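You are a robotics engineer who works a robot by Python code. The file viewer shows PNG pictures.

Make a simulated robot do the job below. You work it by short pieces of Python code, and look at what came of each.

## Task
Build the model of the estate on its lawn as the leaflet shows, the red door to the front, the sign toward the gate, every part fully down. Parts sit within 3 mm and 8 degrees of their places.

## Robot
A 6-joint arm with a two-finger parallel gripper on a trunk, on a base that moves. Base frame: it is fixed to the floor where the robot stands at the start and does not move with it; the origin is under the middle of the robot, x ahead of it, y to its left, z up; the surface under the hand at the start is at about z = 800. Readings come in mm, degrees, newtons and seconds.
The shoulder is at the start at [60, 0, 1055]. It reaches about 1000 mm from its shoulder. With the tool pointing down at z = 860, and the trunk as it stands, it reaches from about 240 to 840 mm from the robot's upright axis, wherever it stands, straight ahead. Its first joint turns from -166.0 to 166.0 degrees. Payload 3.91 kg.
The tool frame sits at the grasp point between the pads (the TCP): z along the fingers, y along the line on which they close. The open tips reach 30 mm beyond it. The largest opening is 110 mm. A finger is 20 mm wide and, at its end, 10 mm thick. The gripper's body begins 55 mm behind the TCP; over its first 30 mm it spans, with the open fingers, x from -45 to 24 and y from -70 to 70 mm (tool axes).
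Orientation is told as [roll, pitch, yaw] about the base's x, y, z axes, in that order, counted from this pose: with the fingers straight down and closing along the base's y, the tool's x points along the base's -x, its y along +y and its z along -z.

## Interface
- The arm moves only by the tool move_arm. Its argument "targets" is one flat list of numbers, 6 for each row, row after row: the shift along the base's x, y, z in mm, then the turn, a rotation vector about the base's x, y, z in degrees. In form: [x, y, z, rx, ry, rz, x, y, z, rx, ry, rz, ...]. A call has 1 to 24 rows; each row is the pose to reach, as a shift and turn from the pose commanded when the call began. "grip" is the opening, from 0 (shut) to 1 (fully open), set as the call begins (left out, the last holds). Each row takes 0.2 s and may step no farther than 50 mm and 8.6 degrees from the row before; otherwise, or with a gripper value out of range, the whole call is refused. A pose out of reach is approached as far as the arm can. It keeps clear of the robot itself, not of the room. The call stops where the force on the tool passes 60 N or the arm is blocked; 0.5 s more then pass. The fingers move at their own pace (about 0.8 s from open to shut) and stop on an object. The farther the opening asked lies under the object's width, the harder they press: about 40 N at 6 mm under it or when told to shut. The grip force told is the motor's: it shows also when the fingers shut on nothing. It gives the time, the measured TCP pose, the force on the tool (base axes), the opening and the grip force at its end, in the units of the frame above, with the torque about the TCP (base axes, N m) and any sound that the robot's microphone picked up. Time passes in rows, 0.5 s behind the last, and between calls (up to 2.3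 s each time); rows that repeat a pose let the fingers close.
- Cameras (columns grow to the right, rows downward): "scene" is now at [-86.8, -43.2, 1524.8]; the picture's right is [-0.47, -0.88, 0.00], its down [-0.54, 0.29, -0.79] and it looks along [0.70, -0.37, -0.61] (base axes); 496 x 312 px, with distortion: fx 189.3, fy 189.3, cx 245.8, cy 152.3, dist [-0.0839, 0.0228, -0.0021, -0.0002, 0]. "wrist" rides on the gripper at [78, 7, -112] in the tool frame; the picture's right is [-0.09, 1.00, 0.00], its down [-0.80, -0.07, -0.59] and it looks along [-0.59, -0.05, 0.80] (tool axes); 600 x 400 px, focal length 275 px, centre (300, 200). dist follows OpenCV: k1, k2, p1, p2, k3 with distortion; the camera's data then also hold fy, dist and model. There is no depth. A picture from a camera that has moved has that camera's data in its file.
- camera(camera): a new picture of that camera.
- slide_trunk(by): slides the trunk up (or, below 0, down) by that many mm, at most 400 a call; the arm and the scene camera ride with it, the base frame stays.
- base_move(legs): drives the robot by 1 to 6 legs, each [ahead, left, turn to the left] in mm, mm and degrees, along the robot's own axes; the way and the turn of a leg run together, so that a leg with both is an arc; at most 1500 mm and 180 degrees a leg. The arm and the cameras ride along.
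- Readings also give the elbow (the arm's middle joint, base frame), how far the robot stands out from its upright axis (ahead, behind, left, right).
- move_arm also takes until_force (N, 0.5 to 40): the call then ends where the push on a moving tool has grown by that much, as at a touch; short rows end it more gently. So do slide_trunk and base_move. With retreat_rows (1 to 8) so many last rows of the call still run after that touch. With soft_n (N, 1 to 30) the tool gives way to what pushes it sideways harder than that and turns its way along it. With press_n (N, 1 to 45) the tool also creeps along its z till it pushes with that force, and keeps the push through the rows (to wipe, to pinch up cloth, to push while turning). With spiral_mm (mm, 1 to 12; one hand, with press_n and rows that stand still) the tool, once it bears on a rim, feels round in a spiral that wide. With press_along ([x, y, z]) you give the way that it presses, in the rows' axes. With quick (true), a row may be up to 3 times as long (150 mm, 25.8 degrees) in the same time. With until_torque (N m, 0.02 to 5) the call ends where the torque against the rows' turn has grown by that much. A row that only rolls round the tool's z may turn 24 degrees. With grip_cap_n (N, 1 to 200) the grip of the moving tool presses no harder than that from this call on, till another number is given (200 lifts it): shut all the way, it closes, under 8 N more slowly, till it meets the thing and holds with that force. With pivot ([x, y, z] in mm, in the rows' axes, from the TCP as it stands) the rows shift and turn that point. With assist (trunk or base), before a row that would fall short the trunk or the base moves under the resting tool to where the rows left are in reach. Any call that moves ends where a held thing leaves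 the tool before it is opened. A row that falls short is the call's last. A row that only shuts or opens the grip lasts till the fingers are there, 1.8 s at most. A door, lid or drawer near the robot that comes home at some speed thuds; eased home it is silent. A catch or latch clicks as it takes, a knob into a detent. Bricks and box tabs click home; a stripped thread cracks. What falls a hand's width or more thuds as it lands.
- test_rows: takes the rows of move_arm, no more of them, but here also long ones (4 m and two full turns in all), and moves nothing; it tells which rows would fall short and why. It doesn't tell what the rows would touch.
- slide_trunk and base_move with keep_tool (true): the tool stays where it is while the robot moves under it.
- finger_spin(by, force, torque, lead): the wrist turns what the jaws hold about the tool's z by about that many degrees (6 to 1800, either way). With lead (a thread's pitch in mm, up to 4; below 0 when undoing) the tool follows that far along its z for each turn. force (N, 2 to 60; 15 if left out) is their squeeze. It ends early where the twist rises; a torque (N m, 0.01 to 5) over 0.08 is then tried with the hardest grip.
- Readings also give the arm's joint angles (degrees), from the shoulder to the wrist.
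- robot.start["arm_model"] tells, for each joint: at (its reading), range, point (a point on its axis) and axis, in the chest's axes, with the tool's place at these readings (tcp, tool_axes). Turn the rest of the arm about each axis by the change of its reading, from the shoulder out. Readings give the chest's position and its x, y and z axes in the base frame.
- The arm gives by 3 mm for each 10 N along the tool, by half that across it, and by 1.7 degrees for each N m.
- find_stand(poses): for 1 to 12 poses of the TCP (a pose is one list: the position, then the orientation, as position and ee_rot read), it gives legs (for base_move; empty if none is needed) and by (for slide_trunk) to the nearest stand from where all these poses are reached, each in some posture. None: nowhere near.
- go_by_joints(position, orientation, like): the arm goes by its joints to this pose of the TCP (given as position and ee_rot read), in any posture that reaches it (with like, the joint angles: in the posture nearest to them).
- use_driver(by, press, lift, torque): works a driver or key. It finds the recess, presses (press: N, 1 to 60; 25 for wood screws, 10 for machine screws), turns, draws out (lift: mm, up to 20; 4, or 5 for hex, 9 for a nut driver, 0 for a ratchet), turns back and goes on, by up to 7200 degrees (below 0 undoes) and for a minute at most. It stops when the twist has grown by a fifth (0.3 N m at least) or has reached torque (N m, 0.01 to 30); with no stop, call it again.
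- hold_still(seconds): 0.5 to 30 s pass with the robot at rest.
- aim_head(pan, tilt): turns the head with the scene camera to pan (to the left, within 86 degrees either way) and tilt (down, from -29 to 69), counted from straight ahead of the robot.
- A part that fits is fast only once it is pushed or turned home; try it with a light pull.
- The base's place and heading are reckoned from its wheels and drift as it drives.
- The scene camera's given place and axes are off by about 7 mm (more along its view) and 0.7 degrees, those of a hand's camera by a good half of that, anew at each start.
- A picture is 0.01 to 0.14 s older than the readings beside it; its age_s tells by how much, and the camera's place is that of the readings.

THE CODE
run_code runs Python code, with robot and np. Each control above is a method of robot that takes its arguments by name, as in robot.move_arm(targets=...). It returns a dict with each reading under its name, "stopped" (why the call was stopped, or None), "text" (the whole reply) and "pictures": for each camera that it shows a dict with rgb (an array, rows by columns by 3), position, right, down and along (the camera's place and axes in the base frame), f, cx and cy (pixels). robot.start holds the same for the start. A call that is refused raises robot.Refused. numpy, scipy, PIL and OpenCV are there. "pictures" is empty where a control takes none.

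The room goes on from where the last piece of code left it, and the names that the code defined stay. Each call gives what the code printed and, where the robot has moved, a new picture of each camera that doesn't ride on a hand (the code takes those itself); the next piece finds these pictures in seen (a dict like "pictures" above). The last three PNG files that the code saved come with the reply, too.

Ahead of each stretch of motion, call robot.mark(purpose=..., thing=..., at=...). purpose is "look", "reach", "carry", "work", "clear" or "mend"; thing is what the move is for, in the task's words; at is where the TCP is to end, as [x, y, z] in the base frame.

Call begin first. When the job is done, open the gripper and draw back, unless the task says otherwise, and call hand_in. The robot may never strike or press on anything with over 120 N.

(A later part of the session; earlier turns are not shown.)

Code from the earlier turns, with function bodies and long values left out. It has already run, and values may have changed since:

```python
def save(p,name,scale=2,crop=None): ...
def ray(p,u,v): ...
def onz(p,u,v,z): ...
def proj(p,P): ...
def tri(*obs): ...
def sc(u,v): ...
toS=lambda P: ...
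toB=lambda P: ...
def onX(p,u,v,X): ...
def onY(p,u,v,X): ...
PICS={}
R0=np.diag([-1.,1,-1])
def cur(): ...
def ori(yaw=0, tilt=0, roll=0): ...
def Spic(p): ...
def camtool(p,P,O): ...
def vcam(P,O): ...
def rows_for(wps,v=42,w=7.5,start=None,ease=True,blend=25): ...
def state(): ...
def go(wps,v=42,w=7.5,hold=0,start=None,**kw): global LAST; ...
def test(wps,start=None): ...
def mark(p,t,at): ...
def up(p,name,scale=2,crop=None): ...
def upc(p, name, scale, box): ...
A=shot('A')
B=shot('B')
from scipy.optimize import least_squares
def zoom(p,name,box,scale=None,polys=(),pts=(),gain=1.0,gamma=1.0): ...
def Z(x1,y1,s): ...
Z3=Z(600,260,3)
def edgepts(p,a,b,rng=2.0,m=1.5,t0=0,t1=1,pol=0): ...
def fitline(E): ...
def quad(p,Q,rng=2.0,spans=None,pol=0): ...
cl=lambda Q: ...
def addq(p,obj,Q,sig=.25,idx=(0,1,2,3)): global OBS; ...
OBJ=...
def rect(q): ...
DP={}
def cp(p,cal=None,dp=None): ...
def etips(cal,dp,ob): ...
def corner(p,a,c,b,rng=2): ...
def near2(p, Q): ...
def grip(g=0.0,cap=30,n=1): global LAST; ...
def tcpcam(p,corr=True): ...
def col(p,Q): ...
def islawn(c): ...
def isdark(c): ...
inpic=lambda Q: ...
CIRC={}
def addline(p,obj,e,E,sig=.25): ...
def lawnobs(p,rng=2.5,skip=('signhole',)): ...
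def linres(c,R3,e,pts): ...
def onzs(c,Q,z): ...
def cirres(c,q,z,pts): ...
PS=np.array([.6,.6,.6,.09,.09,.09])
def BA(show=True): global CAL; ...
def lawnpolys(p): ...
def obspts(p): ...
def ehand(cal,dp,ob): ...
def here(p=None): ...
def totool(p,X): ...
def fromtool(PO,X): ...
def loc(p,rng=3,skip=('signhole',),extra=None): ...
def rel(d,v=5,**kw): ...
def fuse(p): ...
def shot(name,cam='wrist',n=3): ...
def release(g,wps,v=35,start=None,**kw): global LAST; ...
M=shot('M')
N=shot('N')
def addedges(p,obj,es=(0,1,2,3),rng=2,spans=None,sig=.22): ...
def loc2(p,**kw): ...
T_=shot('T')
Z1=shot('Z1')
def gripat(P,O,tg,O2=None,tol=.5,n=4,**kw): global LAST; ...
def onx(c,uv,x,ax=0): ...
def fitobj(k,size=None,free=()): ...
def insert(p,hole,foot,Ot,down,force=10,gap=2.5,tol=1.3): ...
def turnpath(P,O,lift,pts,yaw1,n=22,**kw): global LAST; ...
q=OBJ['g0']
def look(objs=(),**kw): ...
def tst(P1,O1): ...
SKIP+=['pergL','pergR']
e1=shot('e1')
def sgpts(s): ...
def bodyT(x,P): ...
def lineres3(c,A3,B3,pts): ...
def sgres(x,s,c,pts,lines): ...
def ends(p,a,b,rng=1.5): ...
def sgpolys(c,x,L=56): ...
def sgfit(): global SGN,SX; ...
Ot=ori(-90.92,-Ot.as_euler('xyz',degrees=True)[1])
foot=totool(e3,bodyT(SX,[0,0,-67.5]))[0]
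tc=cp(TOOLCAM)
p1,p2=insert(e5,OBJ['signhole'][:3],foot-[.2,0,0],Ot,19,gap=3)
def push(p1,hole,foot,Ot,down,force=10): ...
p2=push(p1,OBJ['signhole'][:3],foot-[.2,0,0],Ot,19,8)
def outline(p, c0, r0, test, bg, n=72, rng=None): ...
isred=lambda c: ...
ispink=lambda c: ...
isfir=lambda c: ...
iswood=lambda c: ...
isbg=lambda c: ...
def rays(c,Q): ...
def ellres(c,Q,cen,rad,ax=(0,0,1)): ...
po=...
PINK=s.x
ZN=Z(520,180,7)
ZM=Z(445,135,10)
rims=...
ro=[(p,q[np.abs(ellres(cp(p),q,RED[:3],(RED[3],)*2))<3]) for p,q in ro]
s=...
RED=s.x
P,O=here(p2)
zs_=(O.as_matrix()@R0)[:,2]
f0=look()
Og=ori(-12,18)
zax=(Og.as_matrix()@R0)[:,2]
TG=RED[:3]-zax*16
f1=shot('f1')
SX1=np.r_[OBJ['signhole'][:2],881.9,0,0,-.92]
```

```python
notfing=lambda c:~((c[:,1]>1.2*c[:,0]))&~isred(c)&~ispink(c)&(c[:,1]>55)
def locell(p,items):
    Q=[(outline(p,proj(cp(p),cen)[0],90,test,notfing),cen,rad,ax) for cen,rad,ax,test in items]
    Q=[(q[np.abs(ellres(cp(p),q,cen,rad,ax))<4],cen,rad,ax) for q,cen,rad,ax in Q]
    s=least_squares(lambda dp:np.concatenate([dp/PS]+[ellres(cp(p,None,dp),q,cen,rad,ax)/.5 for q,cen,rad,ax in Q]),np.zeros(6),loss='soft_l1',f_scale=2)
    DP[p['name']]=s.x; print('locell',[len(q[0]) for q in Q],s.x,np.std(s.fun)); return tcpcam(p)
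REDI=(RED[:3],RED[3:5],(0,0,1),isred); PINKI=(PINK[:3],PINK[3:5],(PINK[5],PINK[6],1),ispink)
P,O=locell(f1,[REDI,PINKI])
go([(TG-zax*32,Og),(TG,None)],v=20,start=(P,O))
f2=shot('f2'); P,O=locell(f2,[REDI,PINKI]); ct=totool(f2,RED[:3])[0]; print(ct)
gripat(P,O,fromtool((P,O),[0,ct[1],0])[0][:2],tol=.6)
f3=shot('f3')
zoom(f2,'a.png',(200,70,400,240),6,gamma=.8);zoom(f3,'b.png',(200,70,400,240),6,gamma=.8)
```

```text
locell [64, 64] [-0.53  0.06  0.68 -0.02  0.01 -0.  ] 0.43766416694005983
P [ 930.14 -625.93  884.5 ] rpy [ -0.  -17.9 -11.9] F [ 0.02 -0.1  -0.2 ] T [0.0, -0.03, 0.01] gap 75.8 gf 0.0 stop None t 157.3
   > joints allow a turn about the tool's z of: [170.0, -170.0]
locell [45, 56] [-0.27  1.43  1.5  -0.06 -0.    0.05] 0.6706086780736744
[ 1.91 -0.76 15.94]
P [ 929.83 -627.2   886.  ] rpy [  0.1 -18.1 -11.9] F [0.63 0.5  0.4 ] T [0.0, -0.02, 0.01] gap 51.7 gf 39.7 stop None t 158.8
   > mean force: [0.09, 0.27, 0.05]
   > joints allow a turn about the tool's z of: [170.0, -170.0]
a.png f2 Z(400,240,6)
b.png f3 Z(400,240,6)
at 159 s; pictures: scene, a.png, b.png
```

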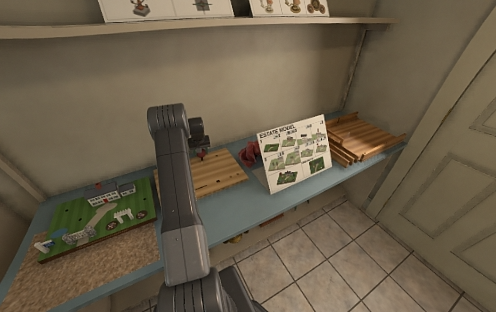

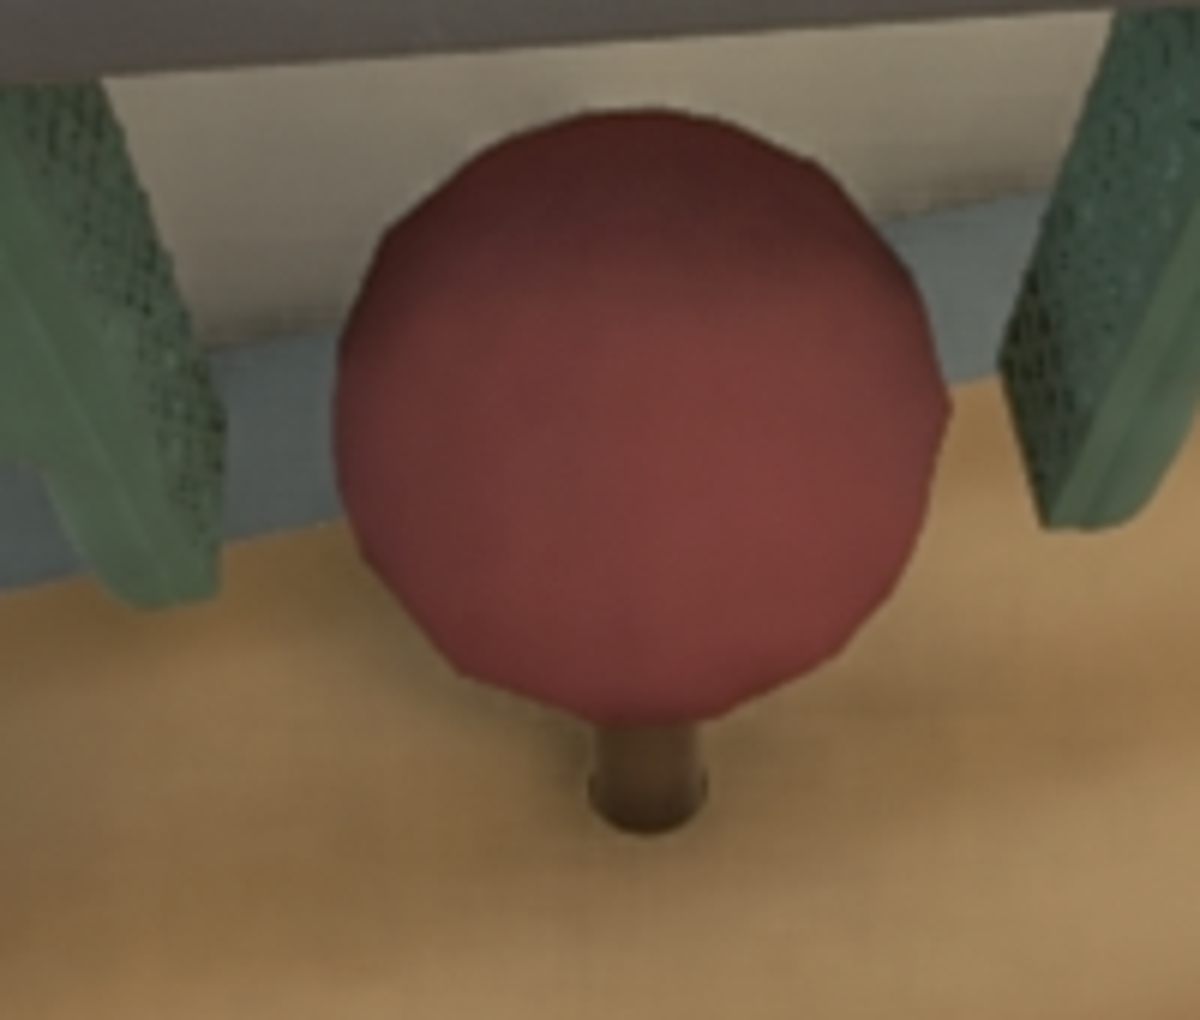

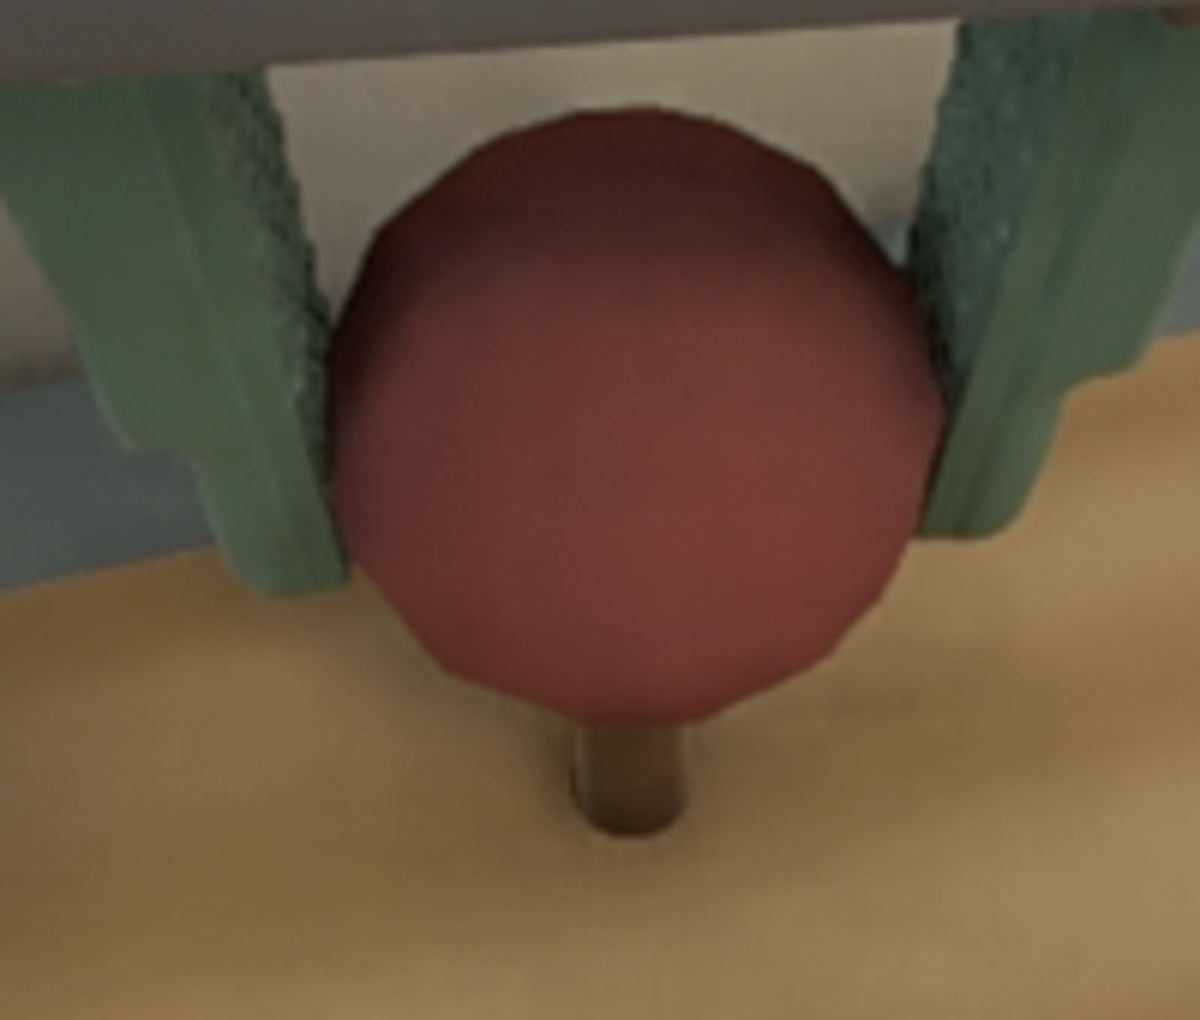

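```python
P,O=locell(f3,[PINKI]); Z6w=Z(400,240,6)
def socket(p,pts,z=816.3,r=6.1):
    c=cp(p); X0=onzs(c,pts,z)[0].mean(0)
    return np.r_[least_squares(lambda x:cirres(c,np.r_[x,r],z,pts),X0[:2]).x,z]
sk=socket(f3,Z6w((571,790),(585,822),(630,838),(672,823),(688,790)),r=6.1); print(sk)
footR=totool(f3,sk-[0,0,12])[0]; print(footR)
Ot=ori(25,18); holeR=np.r_[CIRC['redhole'][:2],OBJ['lawn'][2]]; tg=holeR-(Ot.as_matrix()@R0)@footR; print(tg)
mark('carry','the red tree',tg-[0,0,12])
go([(P+[0,0,24],None),((835,-560,935),None),((782,-300,940),ori(5,18)),((782,-35,940),ori(20,18)),(tg+[-2,-1,16],Ot)],v=42,start=(P,O))
f4=look()
zoom(f4,'a.png',(200,60,400,240),6,gamma=.7,polys=lawnpolys(f4),pts=proj(tc,footR));zoom(f4,'c.png',(0,0,600,260),3,polys=lawnpolys(f4),pts=obspts(f4))
```

```text
locell [51] [ 0.46  1.36 -0.09  0.02 -0.    0.02] 0.5813908615810809
[ 933.06 -625.24  816.3 ]
[22.92  1.13 77.86]
[881.47  37.49 905.92]
P [879.06  35.73 921.2 ] rpy [ -0.  -17.9  24.7] F [ 0.54 -0.22 -0.5 ] T [0.02, 0.0, -0.01] gap 51.7 gf 39.8 stop None t 163.8
   > joints allow a turn about the tool's z of: [150.0, -180.0]
loc n20 2 1 dp [ 0.3   0.18  0.02  0.01 -0.01 -0.  ] rms 0.63 tcp [879.59  36.14 920.79] [ -0.05 -17.97  24.64]
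a.png n20 Z(400,240,6)
c.png n20 Z(600,260,3)
at 164 s; pictures: scene, a.png, c.png
```

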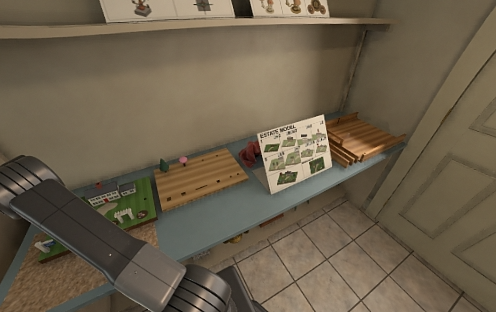

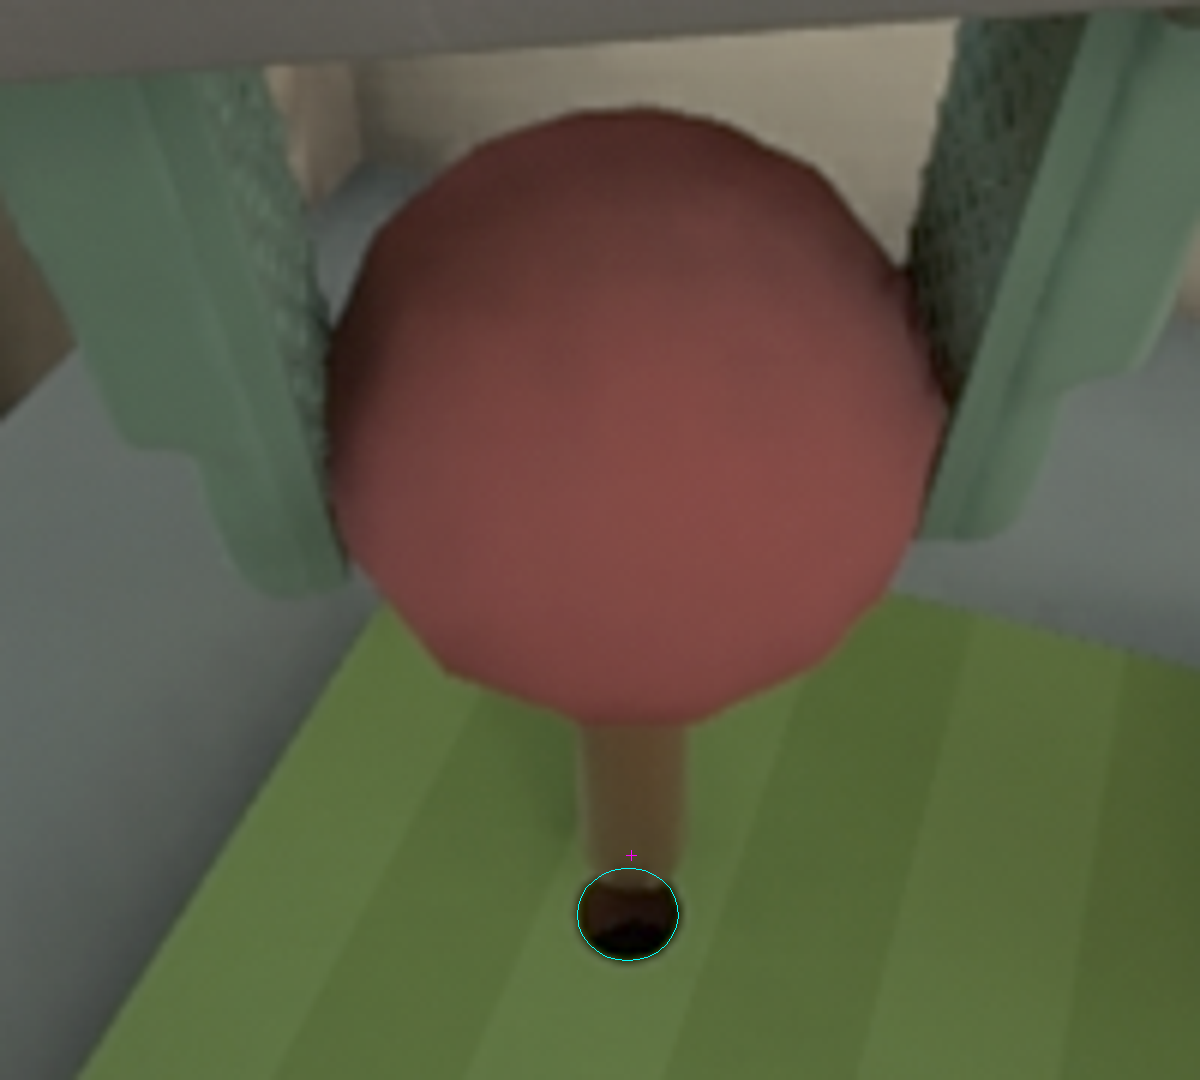

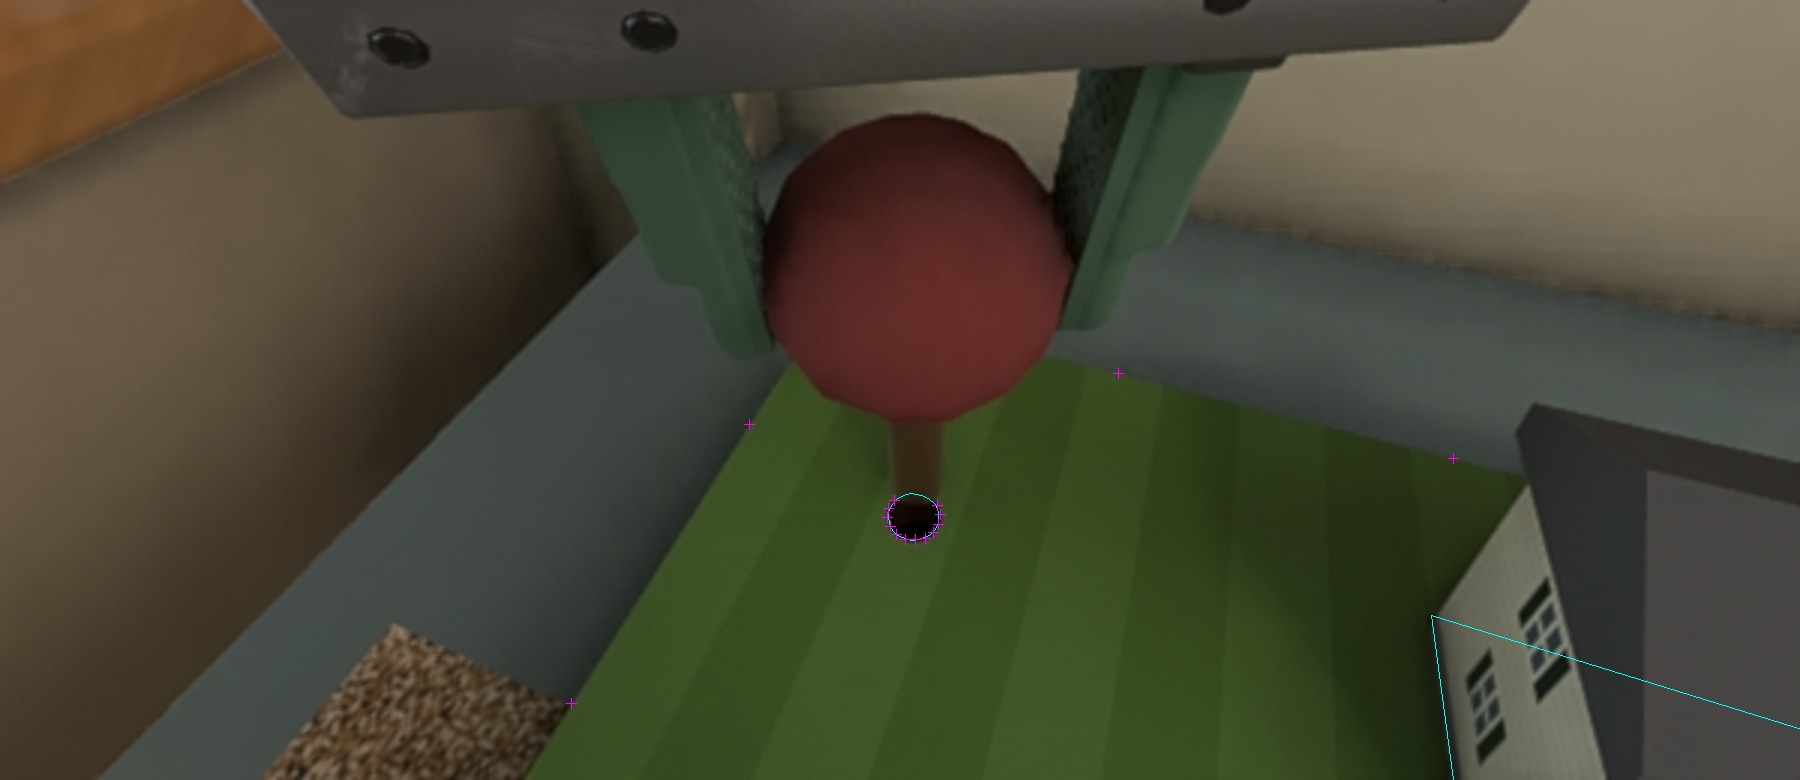

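```python
footR=footR+[-.2,-.35,0]
p1,p2=insert(f4,holeR,footR,Ot,18,force=7,gap=3,tol=1.6)
zoom(p1,'a.png',(240,70,360,170),9,gamma=.7,polys=lawnpolys(p1))
if p2: zoom(p2,'b.png',(200,70,400,240),6,gamma=.8,polys=lawnpolys(p2))
```

```text
tcp at touch [881.15  37.72 905.86]
P [880.57  37.69 910.2 ] rpy [ -0.5 -18.2  25.4] F [ 0.12  0.52 -0.4 ] T [0.01, 0.02, -0.01] gap 51.7 gf 39.6 stop None t 164.9
   > joints allow a turn about the tool's z of: [150.0, -180.0]
loc n21 2 1 dp [ 0.12 -0.28 -0.6   0.    0.03 -0.04] rms 0.45 tcp [881.16  37.18 909.49] [ -0.53 -18.16  25.27]
foot err [ 0.52 -1.08  3.63]
P [879.44  37.81 894.9 ] rpy [ -0.3 -18.2  25.4] F [-0.17 -0.23  1.1 ] T [-0.06, -0.05, -0.01] gap 51.7 gf 39.7 stop stopped in row 6: the force on the tool changed by as much as was asked; the commanded pose now lies on the row's line, as far along as the tool got t 166.7
   > joints allow a turn about the tool's z of: [150.0, -180.0]
   > stopped in row 6: the force on the tool changed by as much as was asked; the commanded pose now lies on the row's line, as far along as the tool got
loc n22 2 0 dp [-0.28  0.17 -0.2   0.02  0.04 -0.01] rms 0.27 tcp [880.06  38.15 894.5 ] [ -0.27 -18.18  25.31]
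foot now [ -0.71   0.21 -11.36]
a.png n21 Z(360,170,9)
b.png n22 Z(400,240,6)
at 167 s; pictures: scene, a.png, b.png
```

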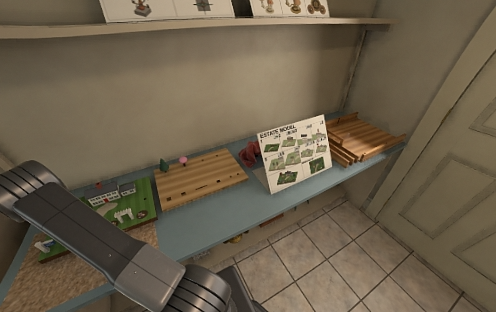

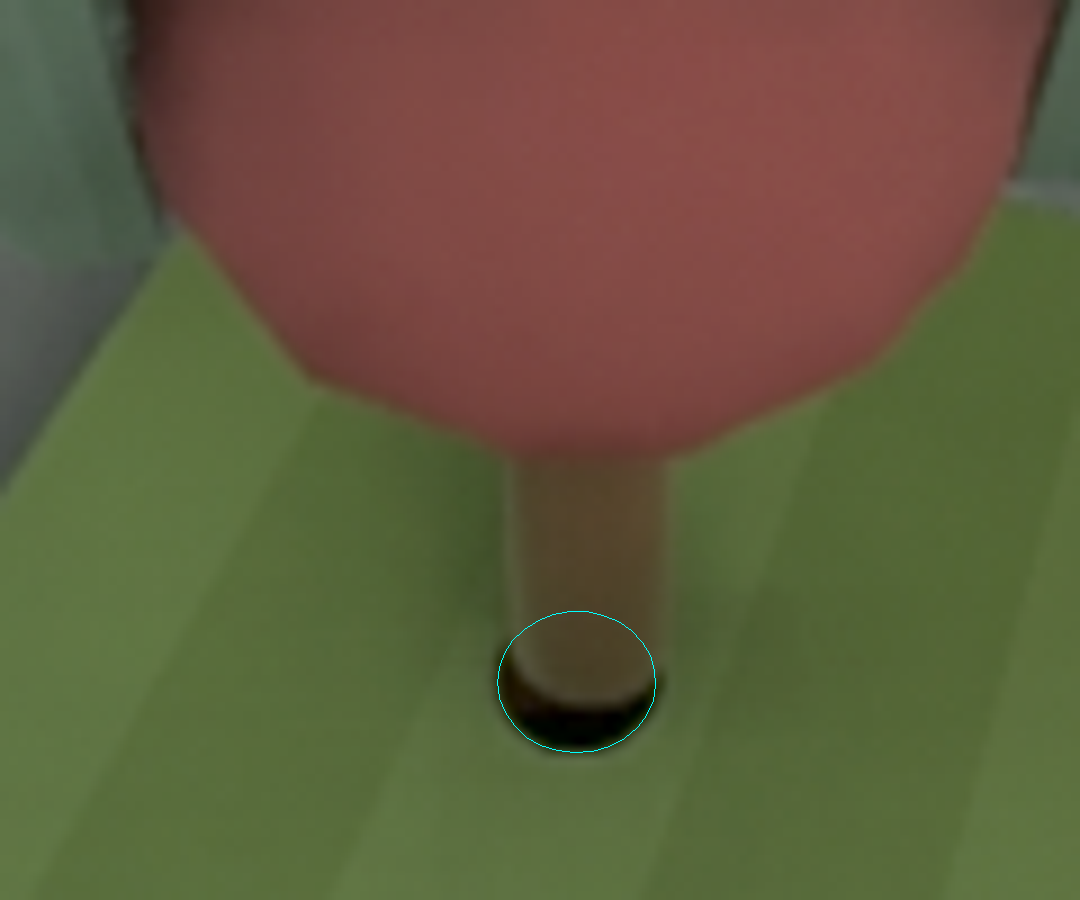

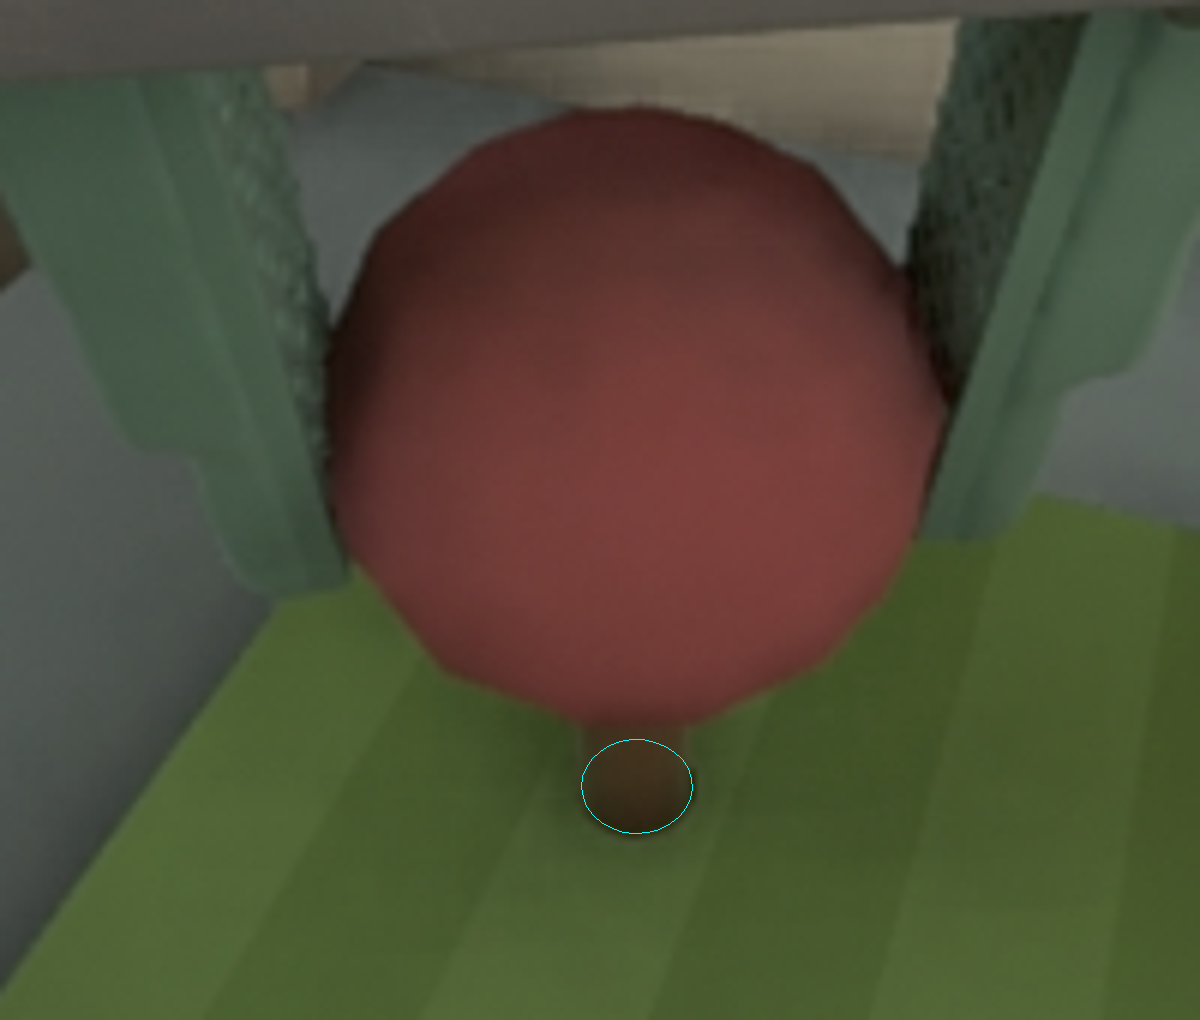

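```python
SKIP.append('redhole')
P,O=here(p2); zs_=(O.as_matrix()@R0)[:,2]
mark('clear','the red tree',P-zs_*52)
release(70,[(P-zs_*52,None)],start=(P,O))
h0=look()
Og=ori(-5,16); zax=(Og.as_matrix()@R0)[:,2]; TG=PINK[:3]-zax*16
mark('reach','the pink tree',TG)
go([((790,-90,958),ori(18,18)),((835,-400,958),ori(0,16)),(TG-zax*62+[0,10,0],Og),(TG-zax*40,None)],start=here(h0),v=46)
h1=shot('h1')
P,O=locell(h1,[PINKI])
go([(TG-zax*28,Og),(TG,None)],v=20,start=(P,O))
h2=shot('h2'); P,O=locell(h2,[PINKI]); ct=totool(h2,PINK[:3])[0]; print(ct)
zoom(h0,'a.png',(0,0,600,260),3,pts=proj(cp(h0),[holeR,holeR+[0,0,54.4]]));zoom(h1,'b.png',(0,0,600,260),3,gamma=.8);zoom(h2,'c.png',(200,70,400,240),6,gamma=.8)
```

```text
P [866.04  32.88 944.  ] rpy [  0.2 -17.8  25.1] F [-0.05  0.3   0.1 ] T [0.02, 0.0, -0.02] gap 69.7 gf 0.1 stop None t 168.4
   > joints allow a turn about the tool's z of: [150.0, -180.0]
loc n23 2 0 dp [-0.3  -0.19 -0.36 -0.01  0.04 -0.01] rms 0.33 tcp [865.66  32.21 942.66] [  0.14 -17.79  25.1 ]
P [ 919.22 -520.66  916.6 ] rpy [  0.4 -16.1  -5.1] F [-0.45 -0.37  0.4 ] T [-0.01, 0.02, -0.01] gap 69.7 gf 0.1 stop None t 172.4
   > joints allow a turn about the tool's z of: [170.0, -170.0]
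locell [65] [-0.16  0.23 -0.23  0.01  0.02  0.01] 0.3907819466425348
P [ 930.56 -519.39  875.7 ] rpy [ -0.3 -16.2  -5. ] F [ 0.   0.  -0.4] T [-0.02, 0.02, -0.01] gap 69.7 gf 0.0 stop None t 173.4
   > joints allow a turn about the tool's z of: [170.0, -170.0]
locell [63] [ 0.65  0.53  0.64  0.02 -0.04  0.03] 0.46833944193485194
[ 0.93 -1.46 15.58]
a.png n23 Z(600,260,3)
b.png h1 Z(600,260,3)
c.png h2 Z(400,240,6)
at 173 s; pictures: scene, a.png, b.png, c.png
```

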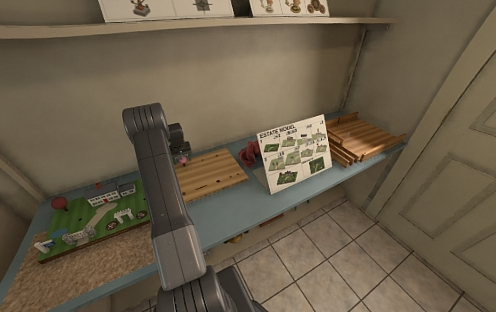

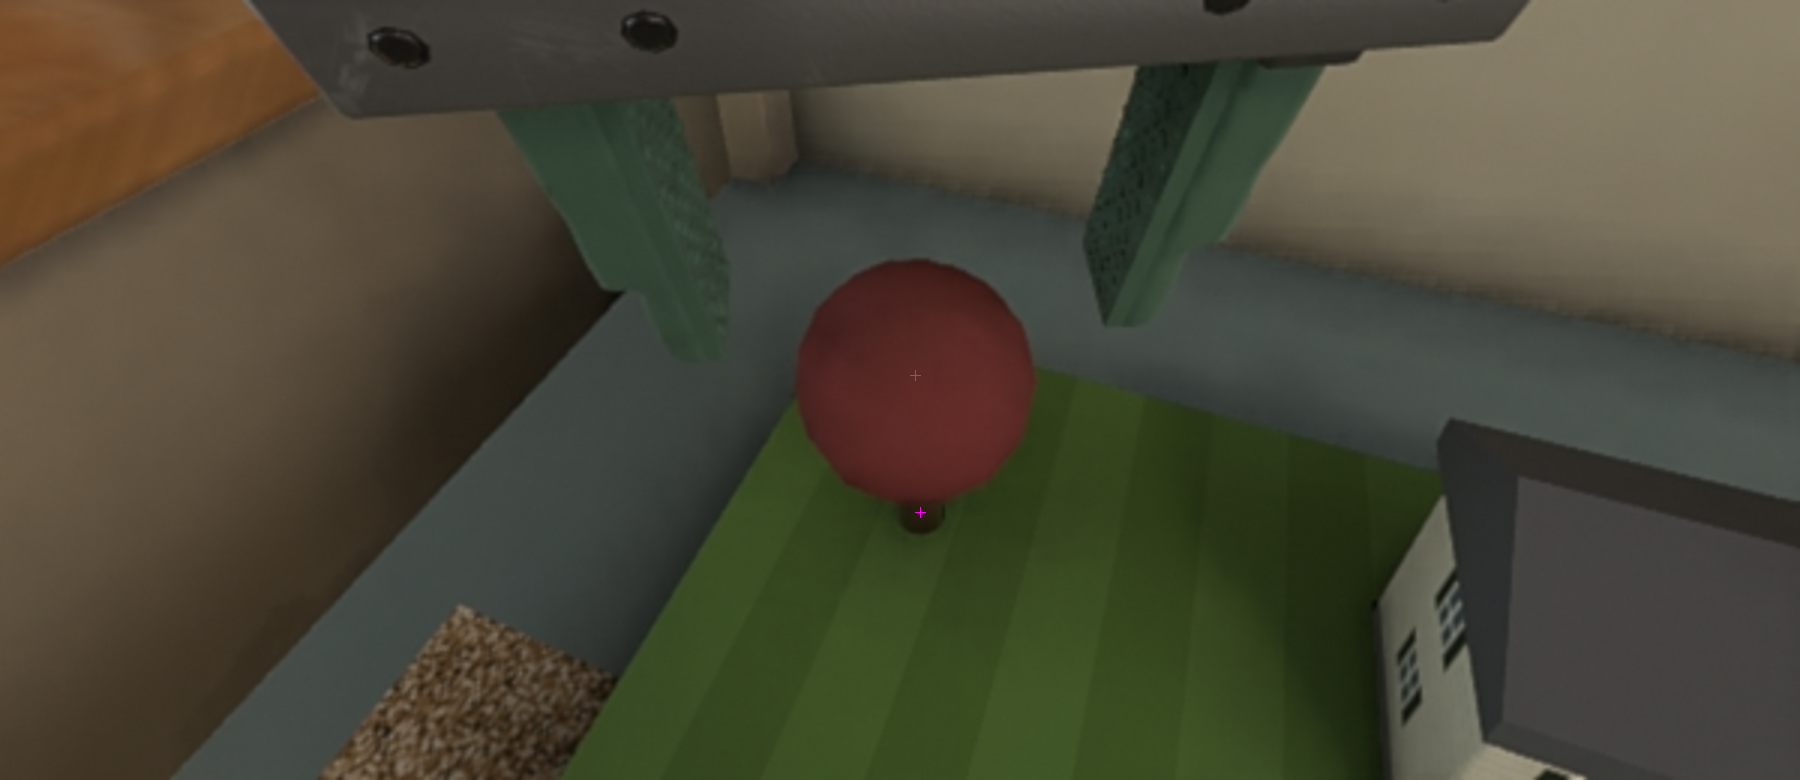

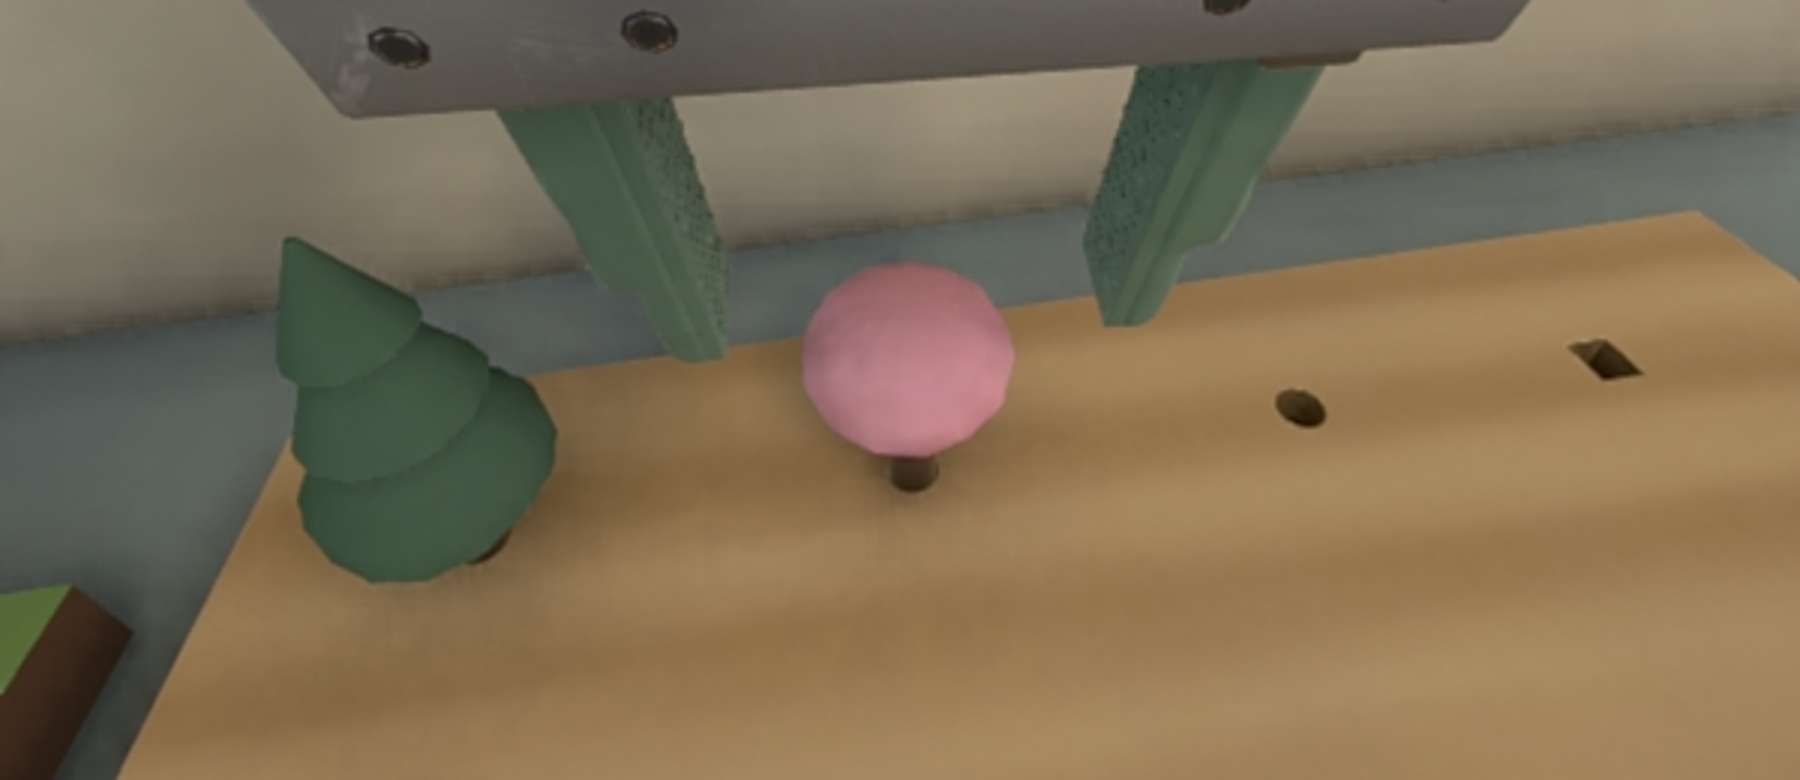

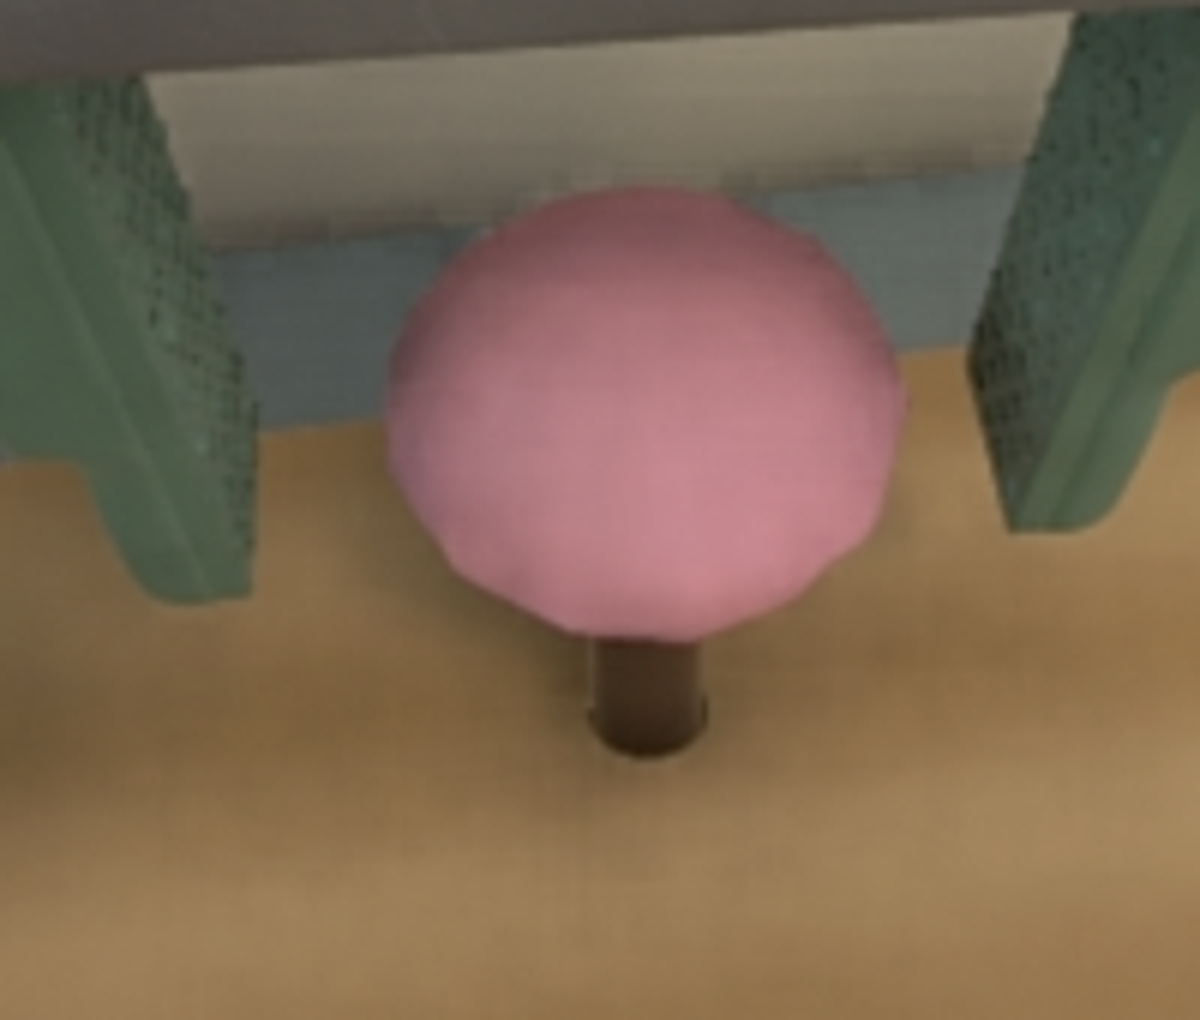

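```python
gripat(P,O,fromtool((P,O),[0,ct[1]*.8,0])[0][:2],tol=.6)
h3=shot('h3'); P,O=here(h3)
sk=socket(h2,Z6w((587,715),(603,745),(648,760),(692,744),(710,712))); print(sk)
footP=totool(h3,sk-[0,0,12])[0]; print(footP)
Ot=ori(20,16); holeP=np.r_[CIRC['pinkhole'][:2],OBJ['lawn'][2]]; tg=holeP-(Ot.as_matrix()@R0)@footP; print(tg)
mark('carry','the pink tree',tg-[0,0,12])
go([(P+[0,0,24],None),((835,-480,922),None),((780,-280,926),ori(8,16)),((785,-70,924),ori(18,16)),(tg+[-2,-1,15],Ot)],v=42,start=(P,O))
h4=look()
zoom(h3,'b.png',(200,70,400,240),6,gamma=.8)
zoom(h4,'a.png',(200,70,400,240),6,gamma=.7,polys=lawnpolys(h4),pts=proj(tc,footP));zoom(h4,'c.png',(0,0,600,260),3,polys=lawnpolys(h4),pts=obspts(h4))
```

```text
P [ 931.28 -520.79  877.1 ] rpy [ -0.4 -16.1  -5. ] F [ 0.31 -0.05  0.2 ] T [-0.04, 0.01, -0.03] gap 43.8 gf 39.4 stop None t 174.5
   > mean force: [-0.06, -0.38, 0.32]
   > joints allow a turn about the tool's z of: [170.0, -170.0]
[ 934.26 -521.15  816.3 ]
[17.07  0.45 70.51]
[794.38 -25.66 897.28]
P [792.23 -29.69 912.3 ] rpy [  0.1 -16.   20.5] F [-0.15 -0.33  0.3 ] T [0.01, 0.0, -0.06] gap 43.8 gf 39.8 stop None t 178.8
   > joints allow a turn about the tool's z of: [150.0, -190.0]
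loc n24 2 1 dp [ 0.07 -0.32 -0.08 -0.01  0.01 -0.01] rms 0.35 tcp [791.85 -29.79 911.85] [  0.07 -15.96  20.38]
b.png h3 Z(400,240,6)
a.png n24 Z(400,240,6)
c.png n24 Z(600,260,3)
at 179 s; pictures: scene, b.png, a.png, c.png
```

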